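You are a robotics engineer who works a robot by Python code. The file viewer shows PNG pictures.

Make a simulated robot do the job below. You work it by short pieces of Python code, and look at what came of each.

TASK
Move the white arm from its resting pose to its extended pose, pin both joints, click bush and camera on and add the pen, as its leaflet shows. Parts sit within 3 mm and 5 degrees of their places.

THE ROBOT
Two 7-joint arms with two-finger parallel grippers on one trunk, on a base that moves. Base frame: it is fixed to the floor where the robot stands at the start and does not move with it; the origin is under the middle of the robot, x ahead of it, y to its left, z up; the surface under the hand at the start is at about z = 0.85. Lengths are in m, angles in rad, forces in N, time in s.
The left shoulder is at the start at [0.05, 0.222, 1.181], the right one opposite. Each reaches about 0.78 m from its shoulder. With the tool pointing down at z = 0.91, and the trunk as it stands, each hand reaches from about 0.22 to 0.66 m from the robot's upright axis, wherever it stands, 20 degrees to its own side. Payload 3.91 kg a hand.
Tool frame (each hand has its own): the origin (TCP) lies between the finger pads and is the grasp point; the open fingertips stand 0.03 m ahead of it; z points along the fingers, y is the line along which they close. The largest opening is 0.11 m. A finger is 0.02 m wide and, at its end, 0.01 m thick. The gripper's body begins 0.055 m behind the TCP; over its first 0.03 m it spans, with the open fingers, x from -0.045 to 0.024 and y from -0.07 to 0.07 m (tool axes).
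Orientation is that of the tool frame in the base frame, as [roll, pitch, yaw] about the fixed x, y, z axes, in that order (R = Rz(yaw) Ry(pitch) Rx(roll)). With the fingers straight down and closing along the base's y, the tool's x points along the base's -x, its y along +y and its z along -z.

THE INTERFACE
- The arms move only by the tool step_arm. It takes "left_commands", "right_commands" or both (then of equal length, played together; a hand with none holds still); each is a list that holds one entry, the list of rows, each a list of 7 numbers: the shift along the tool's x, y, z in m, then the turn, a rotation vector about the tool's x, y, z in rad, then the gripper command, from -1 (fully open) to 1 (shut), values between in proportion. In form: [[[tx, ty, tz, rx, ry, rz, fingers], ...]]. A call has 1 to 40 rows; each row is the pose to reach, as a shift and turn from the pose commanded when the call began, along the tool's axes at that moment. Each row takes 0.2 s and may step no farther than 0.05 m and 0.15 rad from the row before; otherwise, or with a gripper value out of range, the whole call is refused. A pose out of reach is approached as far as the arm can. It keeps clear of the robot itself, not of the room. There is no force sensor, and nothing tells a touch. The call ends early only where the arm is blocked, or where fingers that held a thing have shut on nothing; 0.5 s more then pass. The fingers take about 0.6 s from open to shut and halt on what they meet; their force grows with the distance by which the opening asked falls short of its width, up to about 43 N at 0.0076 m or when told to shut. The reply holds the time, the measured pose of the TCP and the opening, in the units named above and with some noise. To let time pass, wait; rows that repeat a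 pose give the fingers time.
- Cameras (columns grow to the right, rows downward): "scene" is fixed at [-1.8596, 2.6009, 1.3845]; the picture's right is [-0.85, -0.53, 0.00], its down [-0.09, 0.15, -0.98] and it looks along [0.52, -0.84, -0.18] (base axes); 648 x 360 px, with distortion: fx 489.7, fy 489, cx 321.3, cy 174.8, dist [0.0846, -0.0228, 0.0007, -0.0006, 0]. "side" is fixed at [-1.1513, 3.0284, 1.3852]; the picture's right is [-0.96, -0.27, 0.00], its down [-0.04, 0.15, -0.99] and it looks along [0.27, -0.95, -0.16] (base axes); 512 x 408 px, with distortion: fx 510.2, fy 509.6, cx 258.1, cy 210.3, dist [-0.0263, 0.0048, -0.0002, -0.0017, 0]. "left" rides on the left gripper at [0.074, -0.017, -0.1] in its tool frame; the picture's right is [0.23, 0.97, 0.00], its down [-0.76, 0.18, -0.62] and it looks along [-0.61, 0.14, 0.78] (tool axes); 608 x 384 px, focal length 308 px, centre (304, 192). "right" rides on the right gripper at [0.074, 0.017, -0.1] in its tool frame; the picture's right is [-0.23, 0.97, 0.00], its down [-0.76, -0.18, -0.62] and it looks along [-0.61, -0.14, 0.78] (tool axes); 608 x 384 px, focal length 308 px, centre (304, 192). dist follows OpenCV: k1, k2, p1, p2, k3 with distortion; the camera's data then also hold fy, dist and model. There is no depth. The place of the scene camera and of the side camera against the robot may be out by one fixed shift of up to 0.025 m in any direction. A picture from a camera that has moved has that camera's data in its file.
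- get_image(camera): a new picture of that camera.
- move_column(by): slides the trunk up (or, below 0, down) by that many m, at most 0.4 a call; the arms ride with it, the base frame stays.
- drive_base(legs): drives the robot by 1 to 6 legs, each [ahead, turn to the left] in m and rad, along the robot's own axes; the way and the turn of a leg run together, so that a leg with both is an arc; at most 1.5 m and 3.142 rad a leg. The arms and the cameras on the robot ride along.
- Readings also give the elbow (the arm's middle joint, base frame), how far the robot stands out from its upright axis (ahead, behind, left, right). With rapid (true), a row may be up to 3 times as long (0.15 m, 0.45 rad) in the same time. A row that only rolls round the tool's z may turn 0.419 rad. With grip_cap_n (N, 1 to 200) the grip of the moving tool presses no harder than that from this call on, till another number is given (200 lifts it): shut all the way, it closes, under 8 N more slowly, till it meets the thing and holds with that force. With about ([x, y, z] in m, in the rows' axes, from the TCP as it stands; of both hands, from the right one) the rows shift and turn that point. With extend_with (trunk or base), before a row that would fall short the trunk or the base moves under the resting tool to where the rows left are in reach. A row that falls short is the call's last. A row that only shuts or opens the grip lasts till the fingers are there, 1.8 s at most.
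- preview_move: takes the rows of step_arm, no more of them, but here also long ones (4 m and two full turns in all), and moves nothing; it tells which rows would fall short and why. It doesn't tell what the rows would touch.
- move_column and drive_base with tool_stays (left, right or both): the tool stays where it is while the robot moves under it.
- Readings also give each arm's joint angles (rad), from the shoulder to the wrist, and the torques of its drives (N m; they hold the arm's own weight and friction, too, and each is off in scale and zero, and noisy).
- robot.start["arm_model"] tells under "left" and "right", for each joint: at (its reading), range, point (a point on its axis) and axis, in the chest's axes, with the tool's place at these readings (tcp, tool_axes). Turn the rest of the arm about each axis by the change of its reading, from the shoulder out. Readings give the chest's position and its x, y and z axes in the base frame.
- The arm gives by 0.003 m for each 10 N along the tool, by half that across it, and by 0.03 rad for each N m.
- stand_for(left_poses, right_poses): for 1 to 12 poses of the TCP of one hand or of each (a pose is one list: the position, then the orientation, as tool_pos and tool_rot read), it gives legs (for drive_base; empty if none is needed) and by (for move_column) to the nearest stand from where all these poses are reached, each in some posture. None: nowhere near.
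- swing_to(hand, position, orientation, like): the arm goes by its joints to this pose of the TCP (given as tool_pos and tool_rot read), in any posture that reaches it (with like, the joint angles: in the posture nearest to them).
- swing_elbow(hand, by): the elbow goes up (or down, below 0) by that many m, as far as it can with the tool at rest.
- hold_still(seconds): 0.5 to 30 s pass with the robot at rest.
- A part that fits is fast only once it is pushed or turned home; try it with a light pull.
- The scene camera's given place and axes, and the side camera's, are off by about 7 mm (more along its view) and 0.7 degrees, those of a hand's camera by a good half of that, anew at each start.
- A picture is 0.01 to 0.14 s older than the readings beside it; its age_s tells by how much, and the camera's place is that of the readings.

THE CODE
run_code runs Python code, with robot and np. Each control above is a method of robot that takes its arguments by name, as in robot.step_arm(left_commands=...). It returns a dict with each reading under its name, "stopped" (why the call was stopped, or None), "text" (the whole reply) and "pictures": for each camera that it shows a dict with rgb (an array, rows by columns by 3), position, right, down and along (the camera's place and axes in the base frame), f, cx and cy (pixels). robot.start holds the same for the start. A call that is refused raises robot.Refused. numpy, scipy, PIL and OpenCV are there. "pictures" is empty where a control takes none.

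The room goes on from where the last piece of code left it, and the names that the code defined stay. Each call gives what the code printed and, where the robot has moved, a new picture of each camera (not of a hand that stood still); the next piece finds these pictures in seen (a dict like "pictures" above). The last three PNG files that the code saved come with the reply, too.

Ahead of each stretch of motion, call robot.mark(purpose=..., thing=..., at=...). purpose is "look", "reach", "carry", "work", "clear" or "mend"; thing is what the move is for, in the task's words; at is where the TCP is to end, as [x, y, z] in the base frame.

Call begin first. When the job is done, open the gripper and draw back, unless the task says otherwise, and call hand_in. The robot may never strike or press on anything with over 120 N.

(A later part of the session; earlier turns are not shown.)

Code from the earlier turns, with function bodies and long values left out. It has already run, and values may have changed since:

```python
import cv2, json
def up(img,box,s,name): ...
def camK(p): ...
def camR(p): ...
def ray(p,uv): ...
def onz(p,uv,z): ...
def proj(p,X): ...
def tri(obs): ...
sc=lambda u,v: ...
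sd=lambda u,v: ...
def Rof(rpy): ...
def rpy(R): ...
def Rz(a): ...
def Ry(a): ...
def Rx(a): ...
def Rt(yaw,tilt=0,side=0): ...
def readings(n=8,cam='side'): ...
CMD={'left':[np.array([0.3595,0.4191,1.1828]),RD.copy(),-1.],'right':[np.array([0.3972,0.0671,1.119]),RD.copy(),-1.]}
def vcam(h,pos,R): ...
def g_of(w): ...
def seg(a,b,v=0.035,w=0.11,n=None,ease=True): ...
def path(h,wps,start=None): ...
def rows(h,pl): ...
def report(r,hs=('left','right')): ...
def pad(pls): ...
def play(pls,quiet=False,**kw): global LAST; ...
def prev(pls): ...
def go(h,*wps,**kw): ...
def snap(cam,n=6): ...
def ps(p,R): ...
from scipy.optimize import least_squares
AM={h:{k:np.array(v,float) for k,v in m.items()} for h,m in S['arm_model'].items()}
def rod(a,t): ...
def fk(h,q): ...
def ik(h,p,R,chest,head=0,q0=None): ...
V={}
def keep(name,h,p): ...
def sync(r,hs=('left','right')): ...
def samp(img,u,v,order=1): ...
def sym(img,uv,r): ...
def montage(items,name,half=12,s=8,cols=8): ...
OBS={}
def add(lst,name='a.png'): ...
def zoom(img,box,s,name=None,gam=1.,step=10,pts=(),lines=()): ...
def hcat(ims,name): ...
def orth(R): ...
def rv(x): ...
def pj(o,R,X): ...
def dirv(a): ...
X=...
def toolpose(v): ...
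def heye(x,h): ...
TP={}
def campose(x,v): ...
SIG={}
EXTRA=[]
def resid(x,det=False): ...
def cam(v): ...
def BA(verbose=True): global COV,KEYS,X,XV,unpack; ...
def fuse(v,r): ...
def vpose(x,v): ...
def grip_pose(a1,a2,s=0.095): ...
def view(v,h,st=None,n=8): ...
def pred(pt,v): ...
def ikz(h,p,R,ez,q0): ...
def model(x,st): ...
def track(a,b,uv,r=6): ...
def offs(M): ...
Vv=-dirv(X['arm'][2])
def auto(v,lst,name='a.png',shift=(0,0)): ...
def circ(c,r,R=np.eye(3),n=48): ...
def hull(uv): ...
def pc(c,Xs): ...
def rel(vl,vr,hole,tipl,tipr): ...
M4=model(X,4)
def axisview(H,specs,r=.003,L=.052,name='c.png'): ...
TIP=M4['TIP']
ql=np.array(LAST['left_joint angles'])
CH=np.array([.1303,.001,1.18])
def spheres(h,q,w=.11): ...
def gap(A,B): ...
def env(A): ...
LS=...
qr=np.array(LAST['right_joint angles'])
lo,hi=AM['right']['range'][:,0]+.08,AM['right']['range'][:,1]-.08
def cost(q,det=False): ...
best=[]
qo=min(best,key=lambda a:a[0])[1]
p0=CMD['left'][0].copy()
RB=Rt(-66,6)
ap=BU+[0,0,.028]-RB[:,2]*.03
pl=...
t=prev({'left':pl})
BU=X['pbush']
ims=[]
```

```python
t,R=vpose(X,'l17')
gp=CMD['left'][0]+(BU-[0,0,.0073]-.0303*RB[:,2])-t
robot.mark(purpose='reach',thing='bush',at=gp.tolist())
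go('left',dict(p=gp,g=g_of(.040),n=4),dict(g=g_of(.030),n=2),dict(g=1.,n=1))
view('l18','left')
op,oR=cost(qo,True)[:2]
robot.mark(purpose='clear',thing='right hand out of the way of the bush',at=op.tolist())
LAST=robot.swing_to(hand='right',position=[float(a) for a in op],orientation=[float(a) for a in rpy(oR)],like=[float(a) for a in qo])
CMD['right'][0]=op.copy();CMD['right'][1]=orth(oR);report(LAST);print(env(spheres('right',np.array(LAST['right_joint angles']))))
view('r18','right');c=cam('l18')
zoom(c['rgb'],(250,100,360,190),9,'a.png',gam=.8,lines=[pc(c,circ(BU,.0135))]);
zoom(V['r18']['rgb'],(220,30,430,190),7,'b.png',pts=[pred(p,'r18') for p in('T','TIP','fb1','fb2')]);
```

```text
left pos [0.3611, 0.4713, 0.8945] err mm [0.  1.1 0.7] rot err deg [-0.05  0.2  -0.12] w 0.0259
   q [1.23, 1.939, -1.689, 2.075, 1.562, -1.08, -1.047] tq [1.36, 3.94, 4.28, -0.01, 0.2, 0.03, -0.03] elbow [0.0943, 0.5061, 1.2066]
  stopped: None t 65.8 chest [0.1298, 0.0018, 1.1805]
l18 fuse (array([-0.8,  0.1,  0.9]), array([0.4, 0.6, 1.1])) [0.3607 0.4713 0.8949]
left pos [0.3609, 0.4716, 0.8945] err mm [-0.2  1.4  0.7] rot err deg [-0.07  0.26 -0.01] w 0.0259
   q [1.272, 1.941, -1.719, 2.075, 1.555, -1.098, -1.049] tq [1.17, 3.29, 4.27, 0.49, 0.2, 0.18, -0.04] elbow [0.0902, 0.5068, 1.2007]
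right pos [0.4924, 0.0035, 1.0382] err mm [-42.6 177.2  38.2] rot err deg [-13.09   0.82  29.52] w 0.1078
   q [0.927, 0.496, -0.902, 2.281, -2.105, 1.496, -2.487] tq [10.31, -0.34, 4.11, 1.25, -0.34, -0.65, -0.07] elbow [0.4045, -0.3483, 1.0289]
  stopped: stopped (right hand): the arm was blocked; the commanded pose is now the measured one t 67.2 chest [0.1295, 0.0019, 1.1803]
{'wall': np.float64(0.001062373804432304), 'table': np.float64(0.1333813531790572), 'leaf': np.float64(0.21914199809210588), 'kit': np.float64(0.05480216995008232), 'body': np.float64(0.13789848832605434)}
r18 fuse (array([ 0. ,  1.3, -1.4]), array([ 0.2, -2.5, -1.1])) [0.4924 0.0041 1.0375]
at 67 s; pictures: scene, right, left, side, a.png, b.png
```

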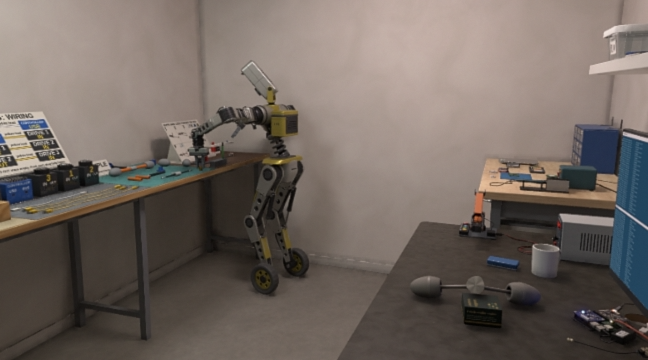

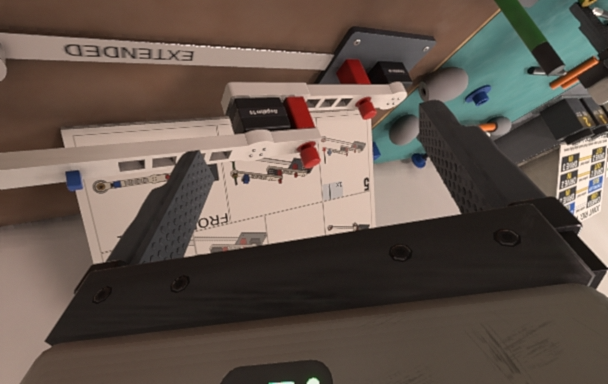

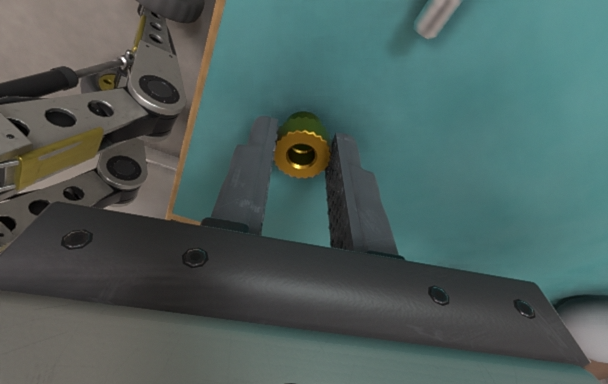

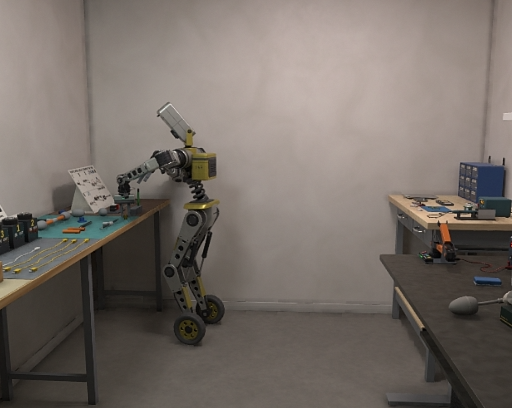

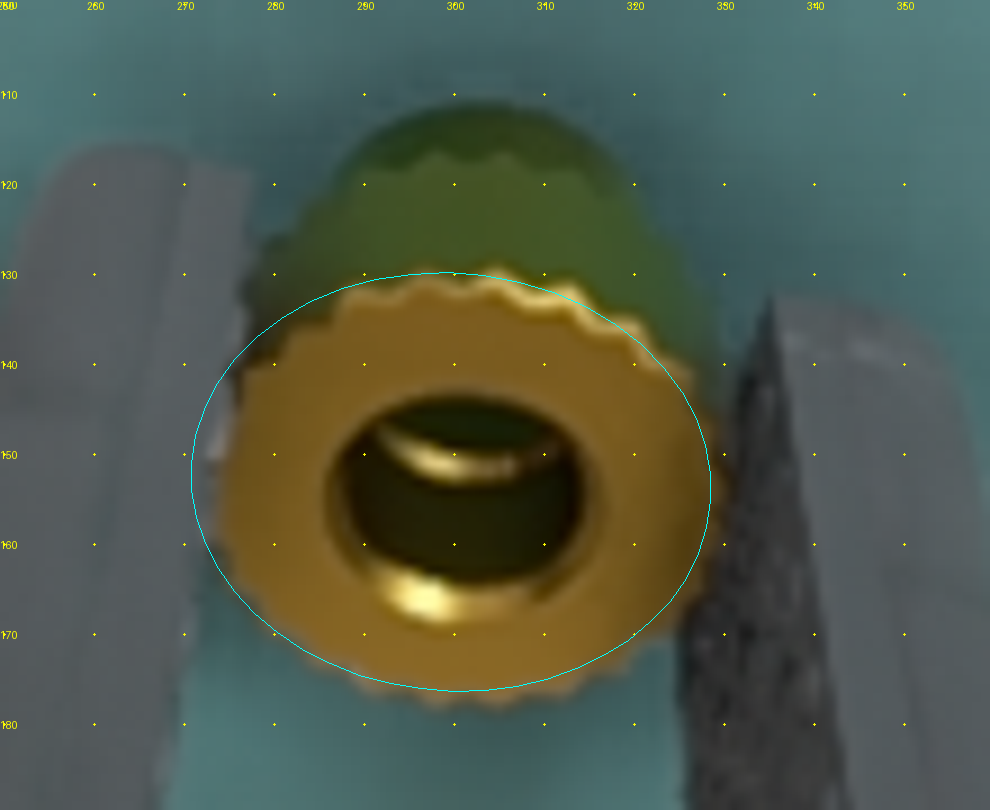

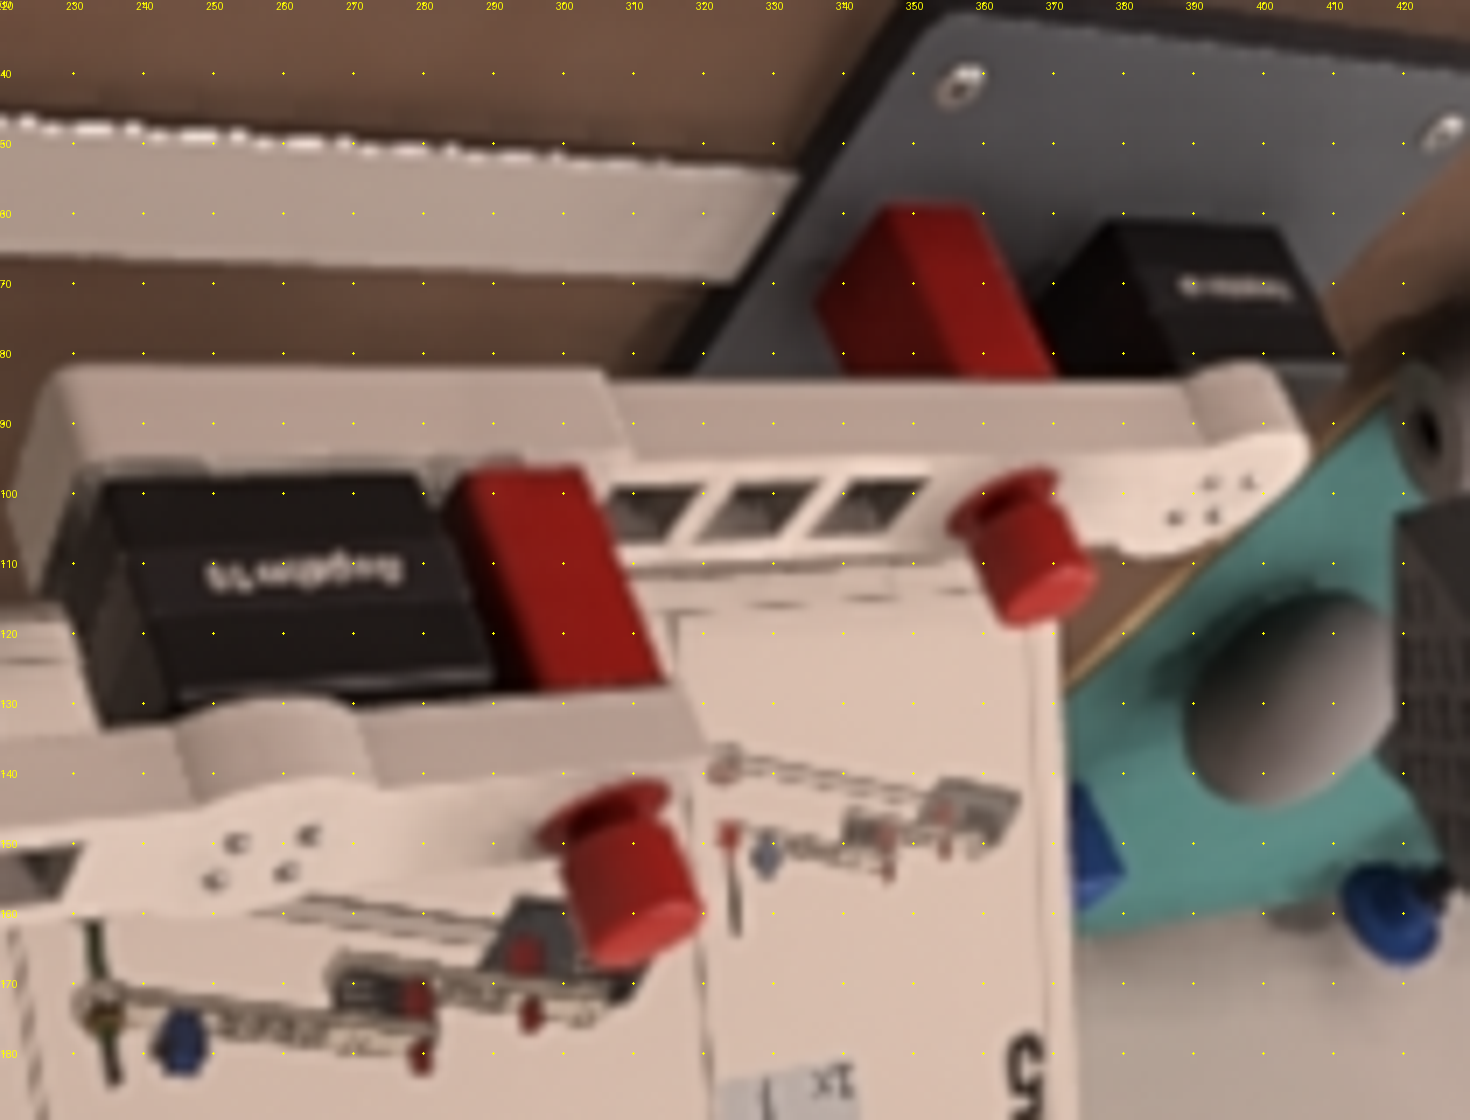

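```python
CMD['right'][0],CMD['right'][1]=TP['r18'][0].copy(),TP['r18'][1].copy()
def jac(h,q):
    m=AM[h];R=np.eye(3);t=np.zeros(3);P_=[];A_=[]
    for i in range(7):
        P_.append(R@m['point'][i]+t);A_.append(R@m['axis'][i])
        Ri=rod(m['axis'][i],q[i]-m['at'][i]);t=R@(m['point'][i]-Ri@m['point'][i])+t;R=R@Ri
    p=R@m['tcp']+t;A_=np.array(A_);return p,R@m['tool_axes'].T,np.vstack([np.cross(A_,p-np.array(P_)).T,A_.T])
def simq(h,q,pl,W=np.ones(7)):
    q=np.array(q,float);out=[]
    for p,R,_ in pl:
        for it in range(3):
            a,b,J=jac(h,q);e=np.r_[p-CH-a,cv2.Rodrigues(R@b.T)[0].ravel()];JW=J*W
            q=np.clip(q+W*(JW.T@np.linalg.solve(JW@JW.T+1e-6*np.eye(6),e)),AM[h]['range'][:,0],AM[h]['range'][:,1])
        out.append(q)
    return np.array(out)
def pose_of(h,q): a,b,_=fk(h,q);return [a+CH,orth(b),0.]
DATA=[('right',[1.726,0.009,-1.328,1.419,-1.449,1.833,-1.696],[1.836,0.148,-1.529,1.848,-2.053,1.408,-1.778]),
('right',[1.836,0.148,-1.529,1.848,-2.053,1.408,-1.778],[1.77,-0.058,-1.433,1.379,-1.398,1.733,-2.161]),
('right',[1.77,-0.058,-1.433,1.379,-1.398,1.733,-2.161],[1.55,-0.187,-1.616,1.086,-1.571,1.527,-2.344]),
('left',[1.251,0.813,-1.145,1.803,1.398,-1.801,0.223],[1.161,0.819,-1.182,1.792,1.318,-1.707,0.204]),
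('left',[0.763,1.548,-1.058,2.41,1.339,-1.388,0.182],[1.251,0.813,-1.145,1.803,1.398,-1.801,0.223]),
('left',[1.438,0.543,-1.382,1.639,1.463,-1.698,0.382],[1.276,1.998,-1.6,2.117,1.614,-1.203,-1.061]),
('right',[1.121,0.382,-1.08,2.257,-2.091,1.585,-2.491],[0.927,0.496,-0.902,2.281,-2.105,1.496,-2.487])]
for h,a,b in DATA:
    q=simq(h,a,seg(pose_of(h,a),pose_of(h,b),n=20))[-1];print(h,np.round(q-b,3),np.round((fk(h,q)[2][3]-fk(h,b)[2][3])*1e3))
qr=np.array(LAST['right_joint angles']);print('wrist',fk('right',qr)[2][5]+CH)
for ez in(1.0,.98,.96,.94,.93):
    q,e,el=ikz('right',CMD['right'][0],CMD['right'][1],ez,qr);print(q,e,el,{k:round(float(v),3) for k,v in env(spheres('right',q)).items()})
```

```text
right [-0.057 -0.004  0.053  0.    -0.038  0.051 -0.028] [  4.   1. -15.]
right [-0.001 -0.     0.001  0.    -0.001  0.001  0.   ] [ 0.  0. -0.]
right [-0.     0.     0.     0.    -0.001  0.    -0.   ] [-0. -0. -0.]
left [ 0.005  0.001 -0.007  0.     0.003  0.004  0.001] [0. 0. 1.]
left [-0.088 -0.033  0.12  -0.    -0.058 -0.07  -0.015] [ -0.  -6. -18.]
left [-0.105  0.     0.069 -0.     0.025  0.045 -0.003] [ 4. -0. 12.]
right [ 0.06   0.039 -0.062 -0.     0.025 -0.058  0.034] [  4. -10.  16.]
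wrist [ 0.4368 -0.1073  1.1823]
[ 0.819  0.406 -0.791  2.276 -2.159  1.609 -2.562] 0.0 [ 0.393 -0.325  1.   ] {'wall': 0.026, 'table': 0.11, 'leaf': 0.218, 'kit': 0.054, 'body': 0.138}
[ 0.743  0.33  -0.711  2.276 -2.209  1.696 -2.623] 0.0 [ 0.384 -0.304  0.98 ] {'wall': 0.048, 'table': 0.095, 'leaf': 0.218, 'kit': 0.054, 'body': 0.138}
[ 0.665  0.234 -0.628  2.276 -2.276  1.794 -2.702] 0.0 [ 0.372 -0.278  0.96 ] {'wall': 0.076, 'table': 0.083, 'leaf': 0.218, 'kit': 0.054, 'body': 0.138}
[ 0.577  0.102 -0.534  2.276 -2.378  1.913 -2.819] 0.0 [ 0.356 -0.24   0.941] {'wall': 0.116, 'table': 0.075, 'leaf': 0.218, 'kit': 0.054, 'body': 0.114}
[ 0.524  0.007 -0.477  2.276 -2.459  1.987 -2.909] 0.0 [ 0.344 -0.213  0.931] {'wall': 0.145, 'table': 0.074, 'leaf': 0.218, 'kit': 0.054, 'body': 0.092}
at 67 s; pictures: none, as the robot has not moved
```

```python
robot.mark(purpose='mend',thing='right elbow off the wall',at=CMD['right'][0].tolist())
LAST=robot.swing_elbow(hand='right',by=-0.082);report(LAST);qr=np.array(LAST['right_joint angles']);print(env(spheres('right',qr)))
a0=pose_of('right',qr)
def plan_r(x): return seg(a0,[op+x[:3],rv(x[3:])@orth(oR),-1.],n=6,ease=False)
def cost2(x,det=False):
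    Q=simq('right',qr,plan_r(x));q=Q[-1];w=min(env(spheres('right',k))['wall'] for k in Q)
    if det: return np.round(q,2),round(w,3),cost(q,True)[0],cost(q,True)[2:]
    return np.r_[cost(q)[:-7]*[1,1,1,1,1,1,.6,.7,1,.6],max(0,.06-w)*400,np.maximum(0,lo-Q).max(0)*30,np.maximum(0,Q-hi).max(0)*30]
print(cost2(np.zeros(6),True))
s=least_squares(cost2,np.full(6,1e-3),x_scale=[.02]*3+[.1]*3,max_nfev=60);print(s.cost,s.x,cost2(s.x,True))
```

```text
left pos [0.3611, 0.4713, 0.8945] err mm [0.  1.1 0.7] rot err deg [-0.07  0.26 -0.01] w 0.0259
   q [1.272, 1.941, -1.719, 2.075, 1.555, -1.096, -1.049] tq [1.47, 3.92, 4.48, 0.23, 0.06, 0.16, 0.01] elbow [0.0901, 0.5066, 1.203]
right pos [0.4925, 0.0035, 1.0381] err mm [ 0.1 -0.6  0.6] rot err deg [0.13 0.11 0.19] w 0.1078
   q [0.595, 0.141, -0.559, 2.281, -2.349, 1.88, -2.784] tq [9.28, -1.42, 1.79, 2.37, -0.22, -0.7, -0.06] elbow [0.3607, -0.2527, 0.9445]
  stopped: None t 68.4 chest [0.1302, 0.0003, 1.1802]
{'wall': np.float64(0.10440819722104622), 'table': np.float64(0.07668998366924737), 'leaf': np.float64(0.21912997749088142), 'kit': np.float64(0.054763589747586196), 'body': np.float64(0.12212763255102353)}
(array([ 0.13,  0.4 ,  0.04,  2.38, -2.28,  1.57, -2.84]), np.float64(0.046), array([ 0.535 , -0.1737,  1.    ]), ([[314.0, 145.0], [333.0, 176.0], [261.0, 60.0], [371.0, 112.0]], np.float64(0.255), {'wall': 0.046, 'table': 0.098, 'leaf': 0.239, 'kit': 0.088, 'body': 0.101, 'left': 0.054}, array([ 0.4164, -0.2097,  1.0188])))
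0.31655212485396134 [-0.003   0.0016 -0.0095  0.1164  0.0142 -0.0649] (array([ 0.04,  0.36,  0.08,  2.38, -2.27,  1.48, -2.81]), np.float64(0.06), array([ 0.532 , -0.1721,  0.9905]), ([[319.0, 149.0], [342.0, 177.0], [255.0, 69.0], [371.0, 108.0]], np.float64(0.254), {'wall': 0.063, 'table': 0.083, 'leaf': 0.235, 'kit': 0.085, 'body': 0.081, 'left': 0.055}, array([ 0.4116, -0.2025,  1.0071])))
at 68 s; pictures: scene, side
```

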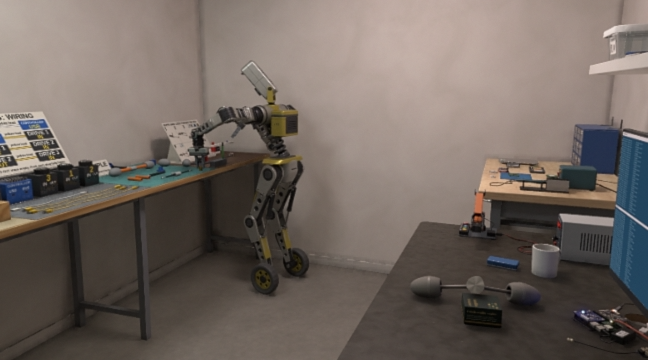

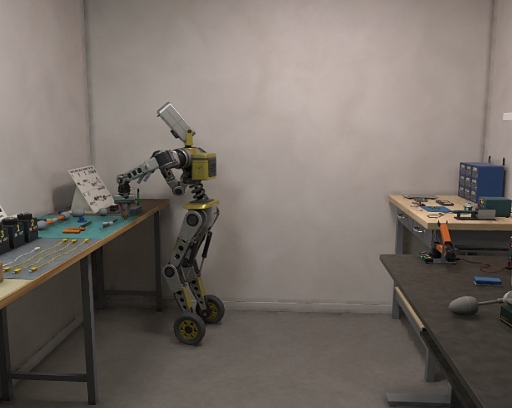

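```python
op2=op+s.x[:3];oR2=rv(s.x[3:])@orth(oR)
plr=seg(CMD['right'],[op2,oR2,-1.],n=12,ease=False)
print(prev({'right':plr}));print([round(float(min(env(spheres('right',k)).values())),3) for k in simq('right',qr,plr)])
robot.mark(purpose='clear',thing='right hand out of the way of the bush',at=op2.tolist())
for a,b in((0,4),(4,8),(8,12)):
    Q=simq('right',LAST['right_joint angles'],plr[a:b]);w=min(env(spheres('right',k))['wall'] for k in Q)
    if w<.04: print('too near',w);break
    play({'right':plr[a:b]});wn=env(spheres('right',np.array(LAST['right_joint angles'])))['wall'];print('wall pred',env(spheres('right',Q[-1]))['wall'],'now',wn)
    if LAST['stopped'] or wn<w-.015: break
view('r19','right')
zoom(V['r19']['rgb'],(220,30,430,190),7,'b.png',pts=[pred(p,'r19') for p in('T','TIP','fb1','fb2')]);
```

```text
every row is in reach
[0.055, 0.053, 0.053, 0.053, 0.052, 0.054, 0.054, 0.056, 0.062, 0.062, 0.063, 0.066]
right pos [0.5059, -0.0557, 1.021] err mm [ 0.3 -1.1 -0.8] rot err deg [ 0.19 -0.44  0.07] w 0.1078
   q [0.518, 0.503, -0.517, 2.379, -2.238, 1.557, -2.615] tq [7.55, 0.53, 2.86, 2.2, -0.29, -0.88, -0.15] elbow [0.3285, -0.354, 0.9589]
  stopped: None t 69.6 chest [0.1301, 0.0004, 1.1798]
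wall pred 0.07560267007301918 now 0.010270691080511207
r19 fuse (array([-1.1,  0.7,  1. ]), array([-0.1,  1.9,  2.8])) [ 0.5054 -0.0554  1.0215]
at 70 s; pictures: scene, right, side, b.png
```

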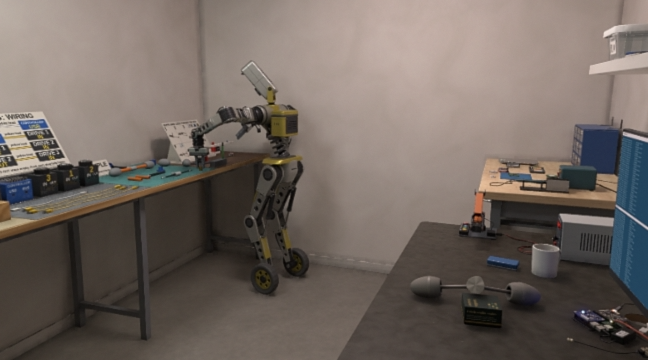

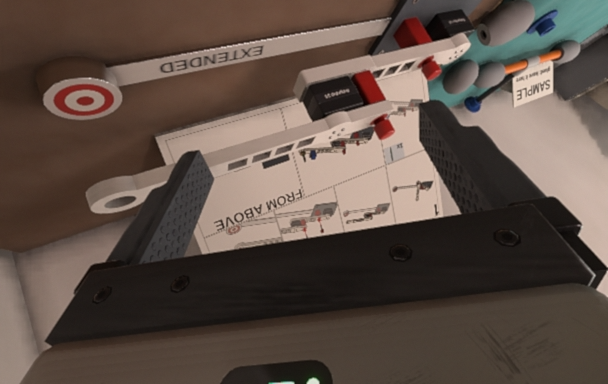

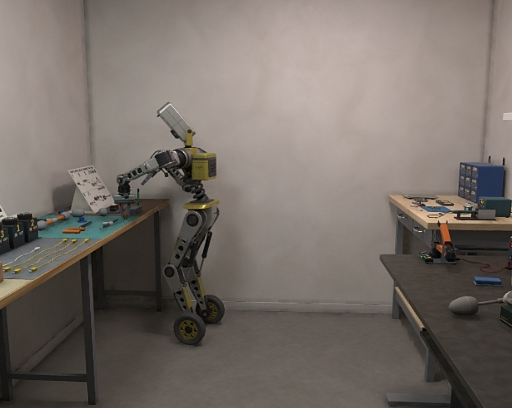

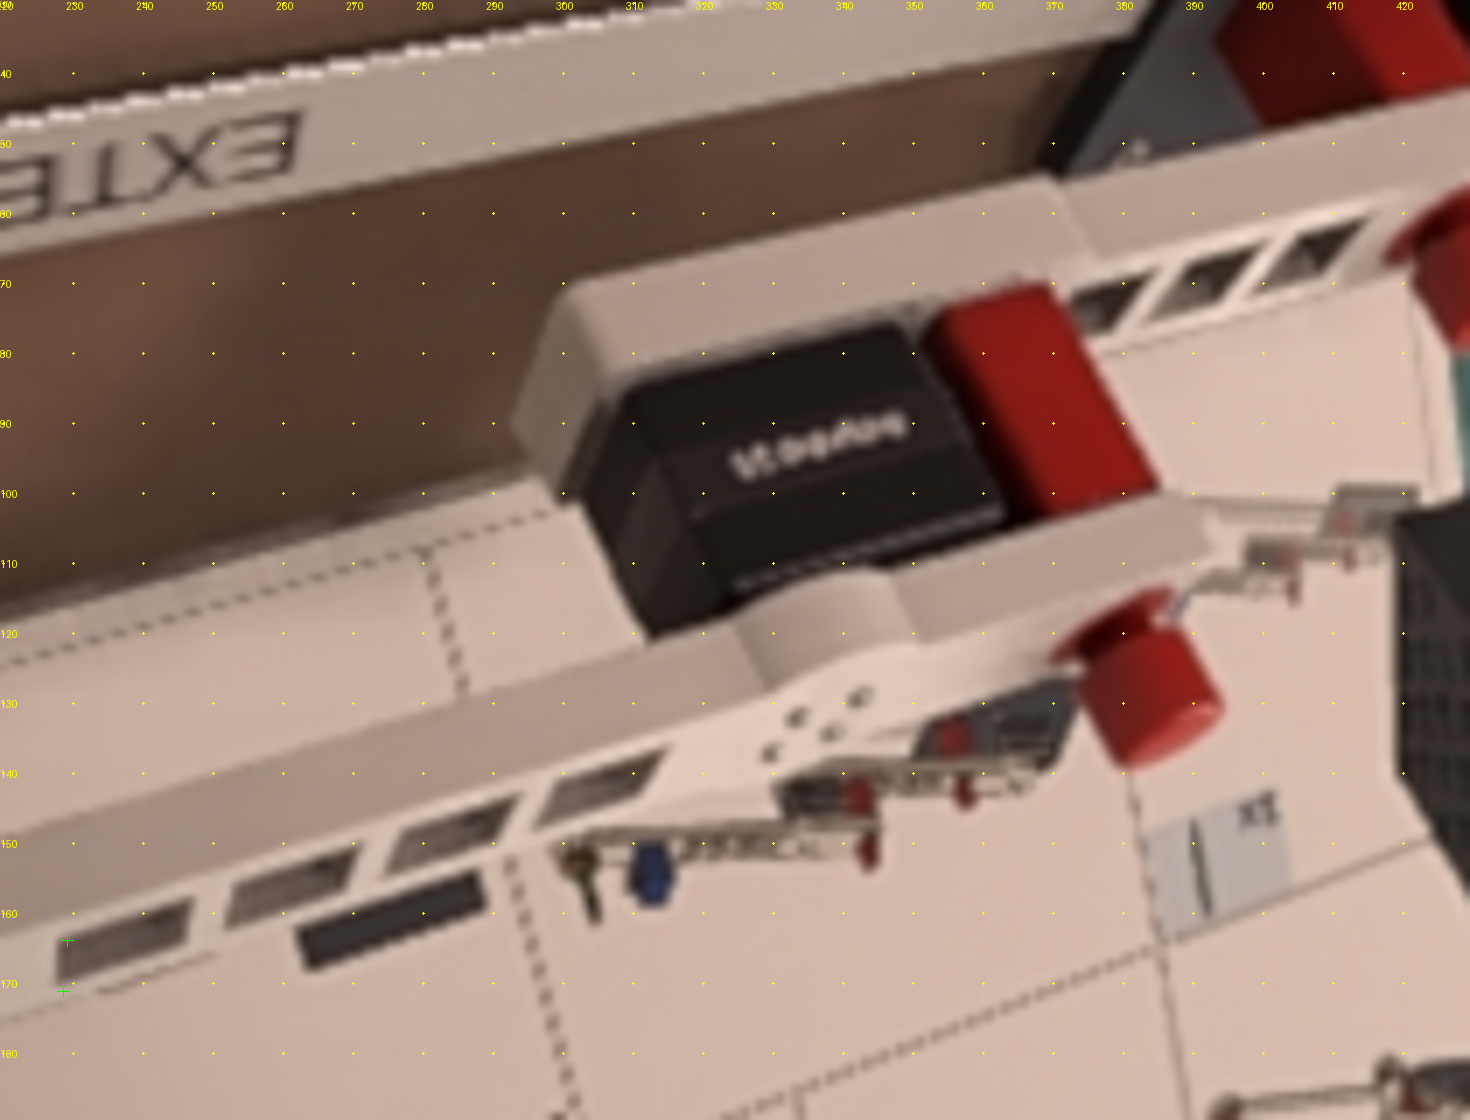

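```python
qr=np.array(LAST['right_joint angles']);print('pred',np.round(Q[-1],2),LAST['stands out'])
LP=((TIP+[0,0,.033],-66,6),(TIP+[0,0,.06],-66,6),(TIP+[0,0,.16],-60,15),(TIP+[0,0,.05],-60,15),([.636,-.07,1.0],-77.8,25),([.62,0,1.04],-66,6),([.60,.1,1.04],-66,6))
for pp,y,t in LP:
    A=spheres('left',ik('left',pp,Rt(y,t),CH,0,ql)[0],.045);o=[]
    for w in(.108,.06,.0):
        B=spheres('right',qr,w);D=np.linalg.norm(A[:,None,:3]-B[None,:,:3],axis=2)-A[:,None,3]-B[None,:,3];o.append((round(float(D.min()),3),[int(a) for a in np.unravel_index(D.argmin(),D.shape)]))
    print(np.round(pp,3),y,t,o)
print(np.round(spheres('right',qr),3))
for ez in(.95,.94,.93,.92):
    q,e,el=ikz('right',CMD['right'][0],CMD['right'][1],ez,qr);print(q,e,el,{k:round(float(v),3) for k,v in env(spheres('right',q)).items()})
```

```text
pred [ 0.41  0.27 -0.37  2.37 -2.35  1.76 -2.78] [0.433, 0.293, 0.566, 0.426]
[ 0.645 -0.115  0.992] -66 6 [(0.025, [13, 13]), (0.025, [13, 13]), (0.025, [13, 13])]
[ 0.645 -0.115  1.019] -66 6 [(0.028, [13, 13]), (0.028, [13, 13]), (0.028, [13, 13])]
[ 0.645 -0.115  1.119] -60 15 [(0.066, [18, 13]), (0.066, [18, 13]), (0.066, [18, 13])]
[ 0.645 -0.115  1.009] -60 15 [(0.022, [13, 13]), (0.022, [13, 13]), (0.022, [13, 13])]
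[ 0.636 -0.07   1.   ] -77.8 25 [(0.029, [18, 18]), (0.036, [13, 13]), (0.036, [13, 13])]
[0.62 0.   1.04] -66 6 [(0.058, [13, 14]), (0.055, [18, 18]), (0.055, [18, 18])]
[0.6  0.1  1.04] -66 6 [(0.098, [13, 21]), (0.102, [18, 21]), (0.11, [13, 15])]
[[ 0.224 -0.262  1.113  0.06 ]
 [ 0.25  -0.285  1.075  0.06 ]
 [ 0.276 -0.309  1.036  0.06 ]
 [ 0.301 -0.332  0.997  0.06 ]
 [ 0.327 -0.356  0.958  0.06 ]
 [ 0.347 -0.319  0.997  0.05 ]
 [ 0.364 -0.289  1.028  0.05 ]
 [ 0.38  -0.259  1.06   0.05 ]
 [ 0.396 -0.229  1.091  0.05 ]
 [ 0.413 -0.2    1.122  0.05 ]
 [ 0.429 -0.17   1.154  0.05 ]
 [ 0.453 -0.134  1.112  0.045]
 [ 0.389 -0.137  1.051  0.03 ]
 [ 0.505 -0.131  1.073  0.04 ]
 [ 0.48  -0.101  1.084  0.04 ]
 [ 0.456 -0.072  1.095  0.04 ]
 [ 0.527 -0.127  1.032  0.015]
 [ 0.54  -0.109  1.011  0.015]
 [ 0.552 -0.091  0.99   0.015]
 [ 0.452 -0.035  1.067  0.015]
 [ 0.464 -0.017  1.046  0.015]
 [ 0.476  0.001  1.025  0.015]]
[ 0.504  0.45  -0.494  2.373 -2.258  1.608 -2.635] 0.0 [ 0.327 -0.343  0.95 ] {'wall': 0.024, 'table': 0.121, 'leaf': 0.215, 'kit': 0.052, 'body': 0.148}
[ 0.472  0.393 -0.452  2.373 -2.285  1.659 -2.678] 0.0 [ 0.323 -0.328  0.94 ] {'wall': 0.039, 'table': 0.117, 'leaf': 0.215, 'kit': 0.052, 'body': 0.137}
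[ 0.439  0.327 -0.408  2.373 -2.318  1.715 -2.728] 0.0 [ 0.318 -0.31   0.93 ] {'wall': 0.058, 'table': 0.113, 'leaf': 0.215, 'kit': 0.052, 'body': 0.122}
[ 0.405  0.246 -0.36   2.373 -2.362  1.779 -2.792] 0.0 [ 0.312 -0.287  0.92 ] {'wall': 0.081, 'table': 0.11, 'leaf': 0.215, 'kit': 0.052, 'body': 0.103}
at 70 s; pictures: none, as the robot has not moved
```

```python
print(LAST['left_joint angles'])
LS=np.vstack([spheres('left',ik('left',pp,Rt(y,t),CH,0,ql)[0],.045) for pp,y,t in LP])
a0=pose_of('right',qr);w0=env(spheres('right',qr))['wall']
def plan_r(x,n=5): return seg(a0,[a0[0]+x[:3],rv(x[3:])@a0[1],-1.],n=n,ease=False)
def cost3(x,tg,w,det=False):
    Q=simq('right',qr,plan_r(x));q=Q[-1];ws=np.array([env(spheres('right',k))['wall'] for k in Q])
    t,R,_=fk('right',q);c=vcam('right',t+CH,R);A=spheres('right',q,w);E=env(A);E['left']=gap(A,LS)
    uv=pc(c,[TIP,TIP+[0,0,.03],M4['T'],TIP+Vv*.055,TIP+Vv*.055+[0,0,.03]])
    if det: return np.round(q,2),np.round(ws,3),t+CH,np.round(uv).tolist(),{k:round(float(v),3) for k,v in E.items()},c['position']
    return np.r_[[max(0,.05-v)*300 for v in E.values()],max(0,.10-E['body'])*200,np.maximum(0,w0+.002-ws)*1000,(uv[0]-tg)/[50,25],
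       max(0,Q[:,5].max()-1.56)*60,max(0,-Q[:,6].min()-2.62)*60,max(0,-Q[:,4].min()-2.45)*60,max(0,Q[:,3].max()-2.38)*60,x[:3]/.15,x[3:]/1.]
SOL=[]
for tg,w in(((290,150),.108),((120,170),.0)):
    s=least_squares(cost3,np.array([-.005,-.005,-.02,.01,.01,.01]),args=(np.array(tg),w),x_scale=[.02]*3+[.1]*3,max_nfev=80);SOL.append(s.x);print(round(s.cost,2),s.x,cost3(s.x,tg,w,True))
```

```text
[1.272, 1.941, -1.719, 2.075, 1.555, -1.096, -1.049]
16.45 [-0.0017  0.0137 -0.008   0.2126  0.1755 -0.333 ] (array([ 0.4 ,  0.39, -0.51,  2.42, -2.45,  1.56, -2.25]), array([0.016, 0.023, 0.03 , 0.038, 0.046]), array([ 0.5043, -0.0432,  1.0137]), [[177.0, 255.0], [198.0, 285.0], [123.0, 176.0], [231.0, 211.0], [253.0, 239.0]], {'wall': 0.046, 'table': 0.102, 'leaf': 0.22, 'kit': 0.065, 'body': 0.123, 'left': 0.044}, array([ 0.3898, -0.0822,  1.0464]))
10.64 [-0.0072  0.0253 -0.0101  0.1671  0.1408 -0.2542] (array([ 0.42,  0.38, -0.56,  2.41, -2.45,  1.56, -2.31]), array([0.017, 0.024, 0.031, 0.039, 0.047]), array([ 0.4988, -0.0316,  1.0116]), [[148.0, 263.0], [168.0, 296.0], [97.0, 178.0], [208.0, 221.0], [229.0, 252.0]], {'wall': 0.047, 'table': 0.122, 'leaf': 0.241, 'kit': 0.079, 'body': 0.123, 'left': 0.045}, array([ 0.3865, -0.0782,  1.0421]))
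at 70 s; pictures: none, as the robot has not moved
```

```python
CH0=CH.copy()
def tfm(A,ch,hd):
    A=A.copy();A[:,:3]=(A[:,:3]-CH0)@Rz(hd).T+ch;return A
qt=ikz('right',CMD['right'][0],CMD['right'][1],.928,qr)[0]
for back,hd in((0.01,-11),(.01,-13),(.02,-14),(.01,-15)):
    ch=CH0-back*dirv(np.radians(hd/2));A=tfm(spheres('right',qt,.108),ch,hd)
    LS2=np.vstack([tfm(spheres('left',ik('left',pp,Rt(y,t),ch,hd,ql)[0],.045),ch,hd) for pp,y,t in LP])
    t,R,_=fk('right',qt);c=vcam('right',Rz(hd)@t+ch,Rz(hd)@R)
    print(back,hd,{k:round(float(v),3) for k,v in env(A).items()},'left',round(gap(A,LS2),3),np.round(pc(c,[TIP,TIP+[0,0,.03],M4['T'],TIP+Vv*.055,TIP+Vv*.055+[0,0,.03]])).tolist(),c['position'])
    for pp,y,t in(([.417,.212,1.0],-140,20),([.417,.212,1.0],-125,25),([.755,.49,.9],12,20),([.55,.33,1.04],-66,6)):
        q,e=ik('left',pp,Rt(y,t),ch,hd,ql);print('   ',np.round(q,2),round(e,4))
```

```text
0.01 -11 {'wall': 0.049, 'table': 0.123, 'leaf': 0.264, 'kit': 0.102, 'body': 0.105} left 0.073 [[235.0, 183.0], [247.0, 212.0], [201.0, 106.0], [288.0, 162.0], [301.0, 189.0]] [ 0.366  -0.1724  1.0481]
    [ 1.37  1.51 -1.37  2.37  1.91 -1.52 -1.4 ] 0.0001
    [ 1.41  1.6  -1.45  2.36  1.96 -1.4  -1.27] 0.0001
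    [ 1.21  1.06 -1.32  0.77  1.45 -1.06  0.11] 0.0
    [ 1.48  1.53 -1.32  1.95  1.69 -1.64 -0.53] 0.0
0.01 -13 {'wall': 0.047, 'table': 0.123, 'leaf': 0.275, 'kit': 0.113, 'body': 0.104} left 0.082 [[252.0, 179.0], [265.0, 206.0], [219.0, 104.0], [303.0, 157.0], [316.0, 183.0]] [ 0.3598 -0.1807  1.0481]
    [ 1.41  1.57 -1.41  2.39  1.91 -1.51 -1.41] 0.0001
    [ 1.45  1.66 -1.49  2.38  1.97 -1.4  -1.28] 0.0001
    [ 1.19  1.13 -1.32  0.82  1.47 -1.05  0.13] 0.0
    [ 1.5   1.6  -1.33  1.98  1.69 -1.63 -0.53] 0.0
0.02 -14 {'wall': 0.05, 'table': 0.123, 'leaf': 0.287, 'kit': 0.127, 'body': 0.1} left 0.093 [[259.0, 180.0], [270.0, 206.0], [226.0, 109.0], [307.0, 159.0], [319.0, 184.0]] [ 0.3466 -0.1835  1.0481]
    [ 1.41  1.58 -1.42  2.37  1.91 -1.51 -1.42] 0.0001
    [ 1.45  1.67 -1.49  2.36  1.97 -1.4  -1.29] 0.0001
    [ 1.2   1.11 -1.32  0.76  1.48 -1.05  0.1 ] 0.0
    [ 1.5   1.6  -1.33  1.95  1.69 -1.63 -0.54] 0.0
0.01 -15 {'wall': 0.047, 'table': 0.123, 'leaf': 0.285, 'kit': 0.124, 'body': 0.103} left 0.091 [[269.0, 174.0], [281.0, 201.0], [235.0, 102.0], [318.0, 153.0], [330.0, 178.0]] [ 0.3533 -0.1888  1.0481]
    [ 1.44  1.64 -1.45  2.41  1.91 -1.5  -1.42] 0.0001
    [ 1.49  1.73 -1.53  2.41  1.97 -1.4  -1.29] 0.0001
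    [ 1.18  1.19 -1.34  0.86  1.5  -1.03  0.15] 0.0
    [ 1.52  1.66 -1.35  2.    1.7  -1.63 -0.54] 0.0
at 70 s; pictures: none, as the robot has not moved
```

```python
robot.mark(purpose='mend',thing='right elbow off the wall',at=CMD['right'][0].tolist())
LAST=robot.swing_elbow(hand='right',by=-0.029);report(LAST,['right']);w1=env(spheres('right',np.array(LAST['right_joint angles'])))['wall'];print(w1)
p0=CMD['left'][0].copy()
pl=path('left',[dict(p=p0+[0,0,.03],n=3),dict(p=[.42,.46,1.05])]);t=prev({'left':pl});print(t)
if t.startswith('every') and w1>.045:
    robot.mark(purpose='carry',thing='bush',at=[*TIP[:2].tolist(),1.02])
    play({'left':pl});w2=env(spheres('right',np.array(LAST['right_joint angles'])))['wall'];print(w2,LAST['right_joint angles'])
    if w2>w1-.004 and not LAST['stopped']:
        BEF=LAST
        LAST=robot.drive_base(legs=[[-0.01,-0.21]]);print(LAST['text']);sync(LAST)
```

```text
right pos [0.5055, -0.0554, 1.0226] err mm [-0.1 -0.8  0.8] rot err deg [ 0.25 -0.47  0.34] w 0.1078
   q [0.442, 0.358, -0.414, 2.377, -2.3, 1.684, -2.721] tq [8.29, 0.27, 2.17, 2.47, -0.19, -0.74, -0.1] elbow [0.3181, -0.3161, 0.9341]
  stopped: None t 70.3 chest [0.131, 0.002, 1.18]
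0.049492452316379165
every row is in reach
left pos [0.4216, 0.4589, 1.0512] err mm [ 1.6 -1.1  1.2] rot err deg [-0.07  0.26 -0.01] w 0.0259
   q [1.374, 1.799, -1.201, 2.0, 1.773, -1.656, -0.93] tq [3.99, 2.39, 5.24, -1.04, 0.2, 0.06, -0.05] elbow [0.1299, 0.5164, 1.1954]
  stopped: None t 72.4 chest [0.1309, 0.0019, 1.18]
0.048746301002025594 [0.442, 0.361, -0.417, 2.377, -2.302, 1.682, -2.719]
clock: 73.9
left_tool_pos: [0.5006, 0.3881, 1.0505]
left_tool_rot: [-3.137, 0.102, 1.78]
left_width: 0.0259
left_joint angles: [1.374, 1.799, -1.201, 1.998, 1.773, -1.656, -0.932]
left_joint torques: [3.73, 2.55, 5.19, -0.48, 0.12, 0.09, -0.05]
left_elbow: [0.2309, 0.5044, 1.1946]
right_tool_pos: [0.4766, -0.1308, 1.0211]
right_tool_rot: [2.751, 0.722, -2.932]
right_width: 0.1078
right_joint angles: [0.442, 0.361, -0.417, 2.377, -2.302, 1.681, -2.712]
right_joint torques: [8.33, -0.23, 2.03, 2.39, -0.17, -0.79, -0.07]
right_elbow: [0.2381, -0.35, 0.9329]
trunk travel left (down, up): [-0.422, 0.061]
robot x, y, heading: [0.118, 0.0036, -0.207]
stands out: [0.433, 0.293, 0.572, 0.385]
chest position: [0.1213, 0.0016, 1.1801]
chest axes: [[0.9788, -0.2049, 0.0], [0.2049, 0.9788, -0.0001], [0.0, 0.0001, 1.0]]
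at 74 s; pictures: scene, right, left, side
```

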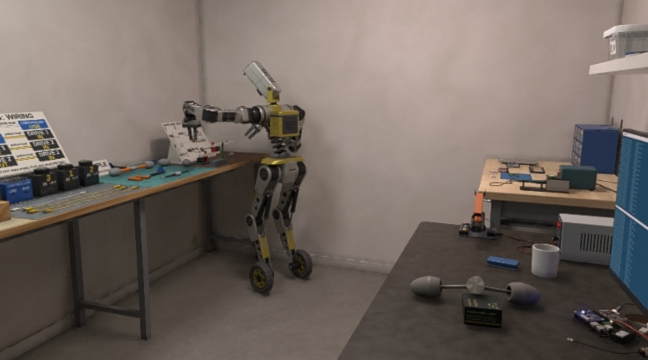

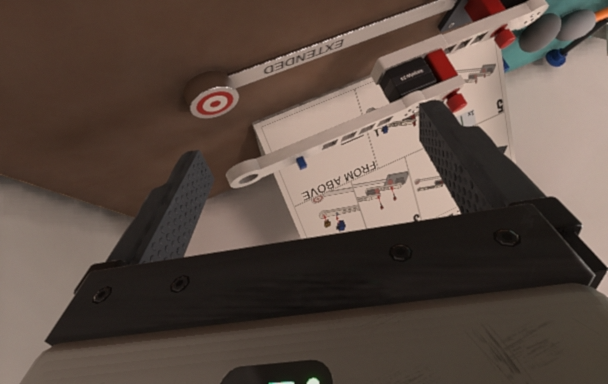

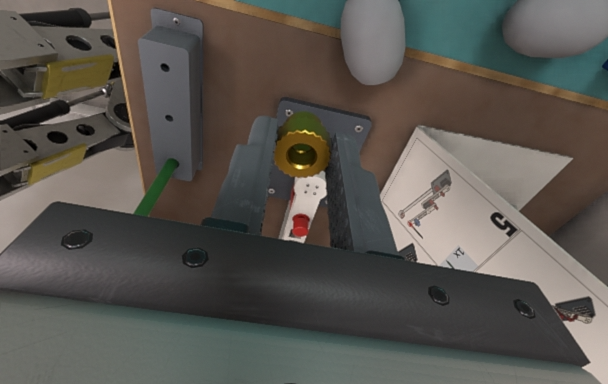

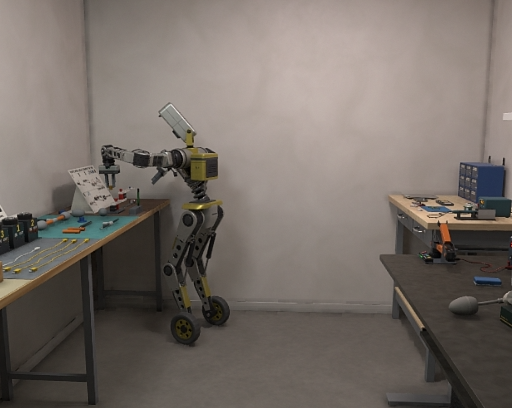

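```python
CH=np.array(LAST['chest position']);HD=np.degrees(np.arctan2(LAST['chest axes'][0][1],LAST['chest axes'][0][0]))
sph0=spheres
def spheres(h,q,w=.11):
    A=sph0(h,q,w);A[:,:3]=(A[:,:3]-CH)@Rz(HD).T+CH;return A
print(HD,env(spheres('right',np.array(LAST['right_joint angles']))))
view('l20','left');view('r20','right')
print('bush shift',track(V['l18']['rgb'],V['l20']['rgb'],(301,158),18))
auto('l20',[('s1',4),('s2',4),('Sh',9)],'a.png');auto('r20',[('T',10),('TIP',0),('E',0)],'b.png')
print([(p,OBS[(p,'l20')]-pred(p,'l20')) for p in('s1','s2','Sh')])
t,R=vpose(X,'l18');BT=R.T@(onz(cam('l18'),(301.3,155.4),BU[2])-t);BAX=R.T@[0,0,1.];print(BT,BAX)
CMD['left'][0],CMD['left'][1]=TP['l20'][0].copy(),TP['l20'][1].copy()
RB2=Rt(-78,6);hp=TIP+[0,0,.033]-RB2@BT
pl=path('left',[dict(p=hp+[-.01,.03,.022],R=RB2,v=.04),dict(p=hp,n=4)]);t=prev({'left':pl});print(t,hp)
if t.startswith('every'):
    robot.mark(purpose='carry',thing='bush',at=hp.tolist())
    play({'left':pl});view('l21','left');view('r21','right')
    hcat([zoom(V['l21']['rgb'],(255,60,350,190),8,gam=.8,pts=[pred('TIP','l21')]),zoom(V['r21']['rgb'],(215,150,290,235),12,gam=.8,pts=[pred('TIP','r21')])],'c.png')
```

```text
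-11.823444606907515 {'wall': np.float64(0.035022139801821395), 'table': np.float64(0.12313340032871868), 'leaf': np.float64(0.26861799774245754), 'kit': np.float64(0.10650044502738634), 'body': np.float64(0.11533500142130064)}
l20 fuse (array([-2.1, -0.3,  2. ]), array([-0.6,  0.2, -0.8])) [0.4996 0.388  1.0515]
r20 fuse (array([-0.8, -0.7, -0.5]), array([0.2, 1.6, 0.7])) [ 0.4762 -0.1311  1.0208]
bush shift [ 0.7612 -0.0754]
[('s1', array([ 0.6698, -0.7462])), ('s2', array([-1.221 ,  0.5646])), ('Sh', array([-0.8868,  0.6034]))]
[-0.002   0.0002  0.0229] [-0.1035 -0.0038 -0.9946]
every row is in reach [ 0.6442 -0.1107  1.0141]
left pos [0.6455, -0.1111, 1.0134] err mm [ 1.3 -0.4 -0.7] rot err deg [ 0.08 -0.19 -0.11] w 0.0259
   q [1.491, 0.115, -1.342, 1.094, 1.414, -1.625, -0.199] tq [14.59, 0.82, 4.73, 0.91, 0.01, 0.21, 0.03] elbow [0.5084, 0.1626, 1.1623]
  stopped: None t 78.2 chest [0.1213, 0.0014, 1.1806]
l21 fuse (array([-1.2,  1.2,  0.7]), array([ 0.8, -0.7, -0.6])) [ 0.6449 -0.1105  1.0138]
r21 fuse (array([-0.7, -0.7, -0.5]), array([0.2, 1.7, 0.2])) [ 0.4761 -0.1314  1.0208]
at 78 s; pictures: scene, left, side, a.png, b.png, c.png
```

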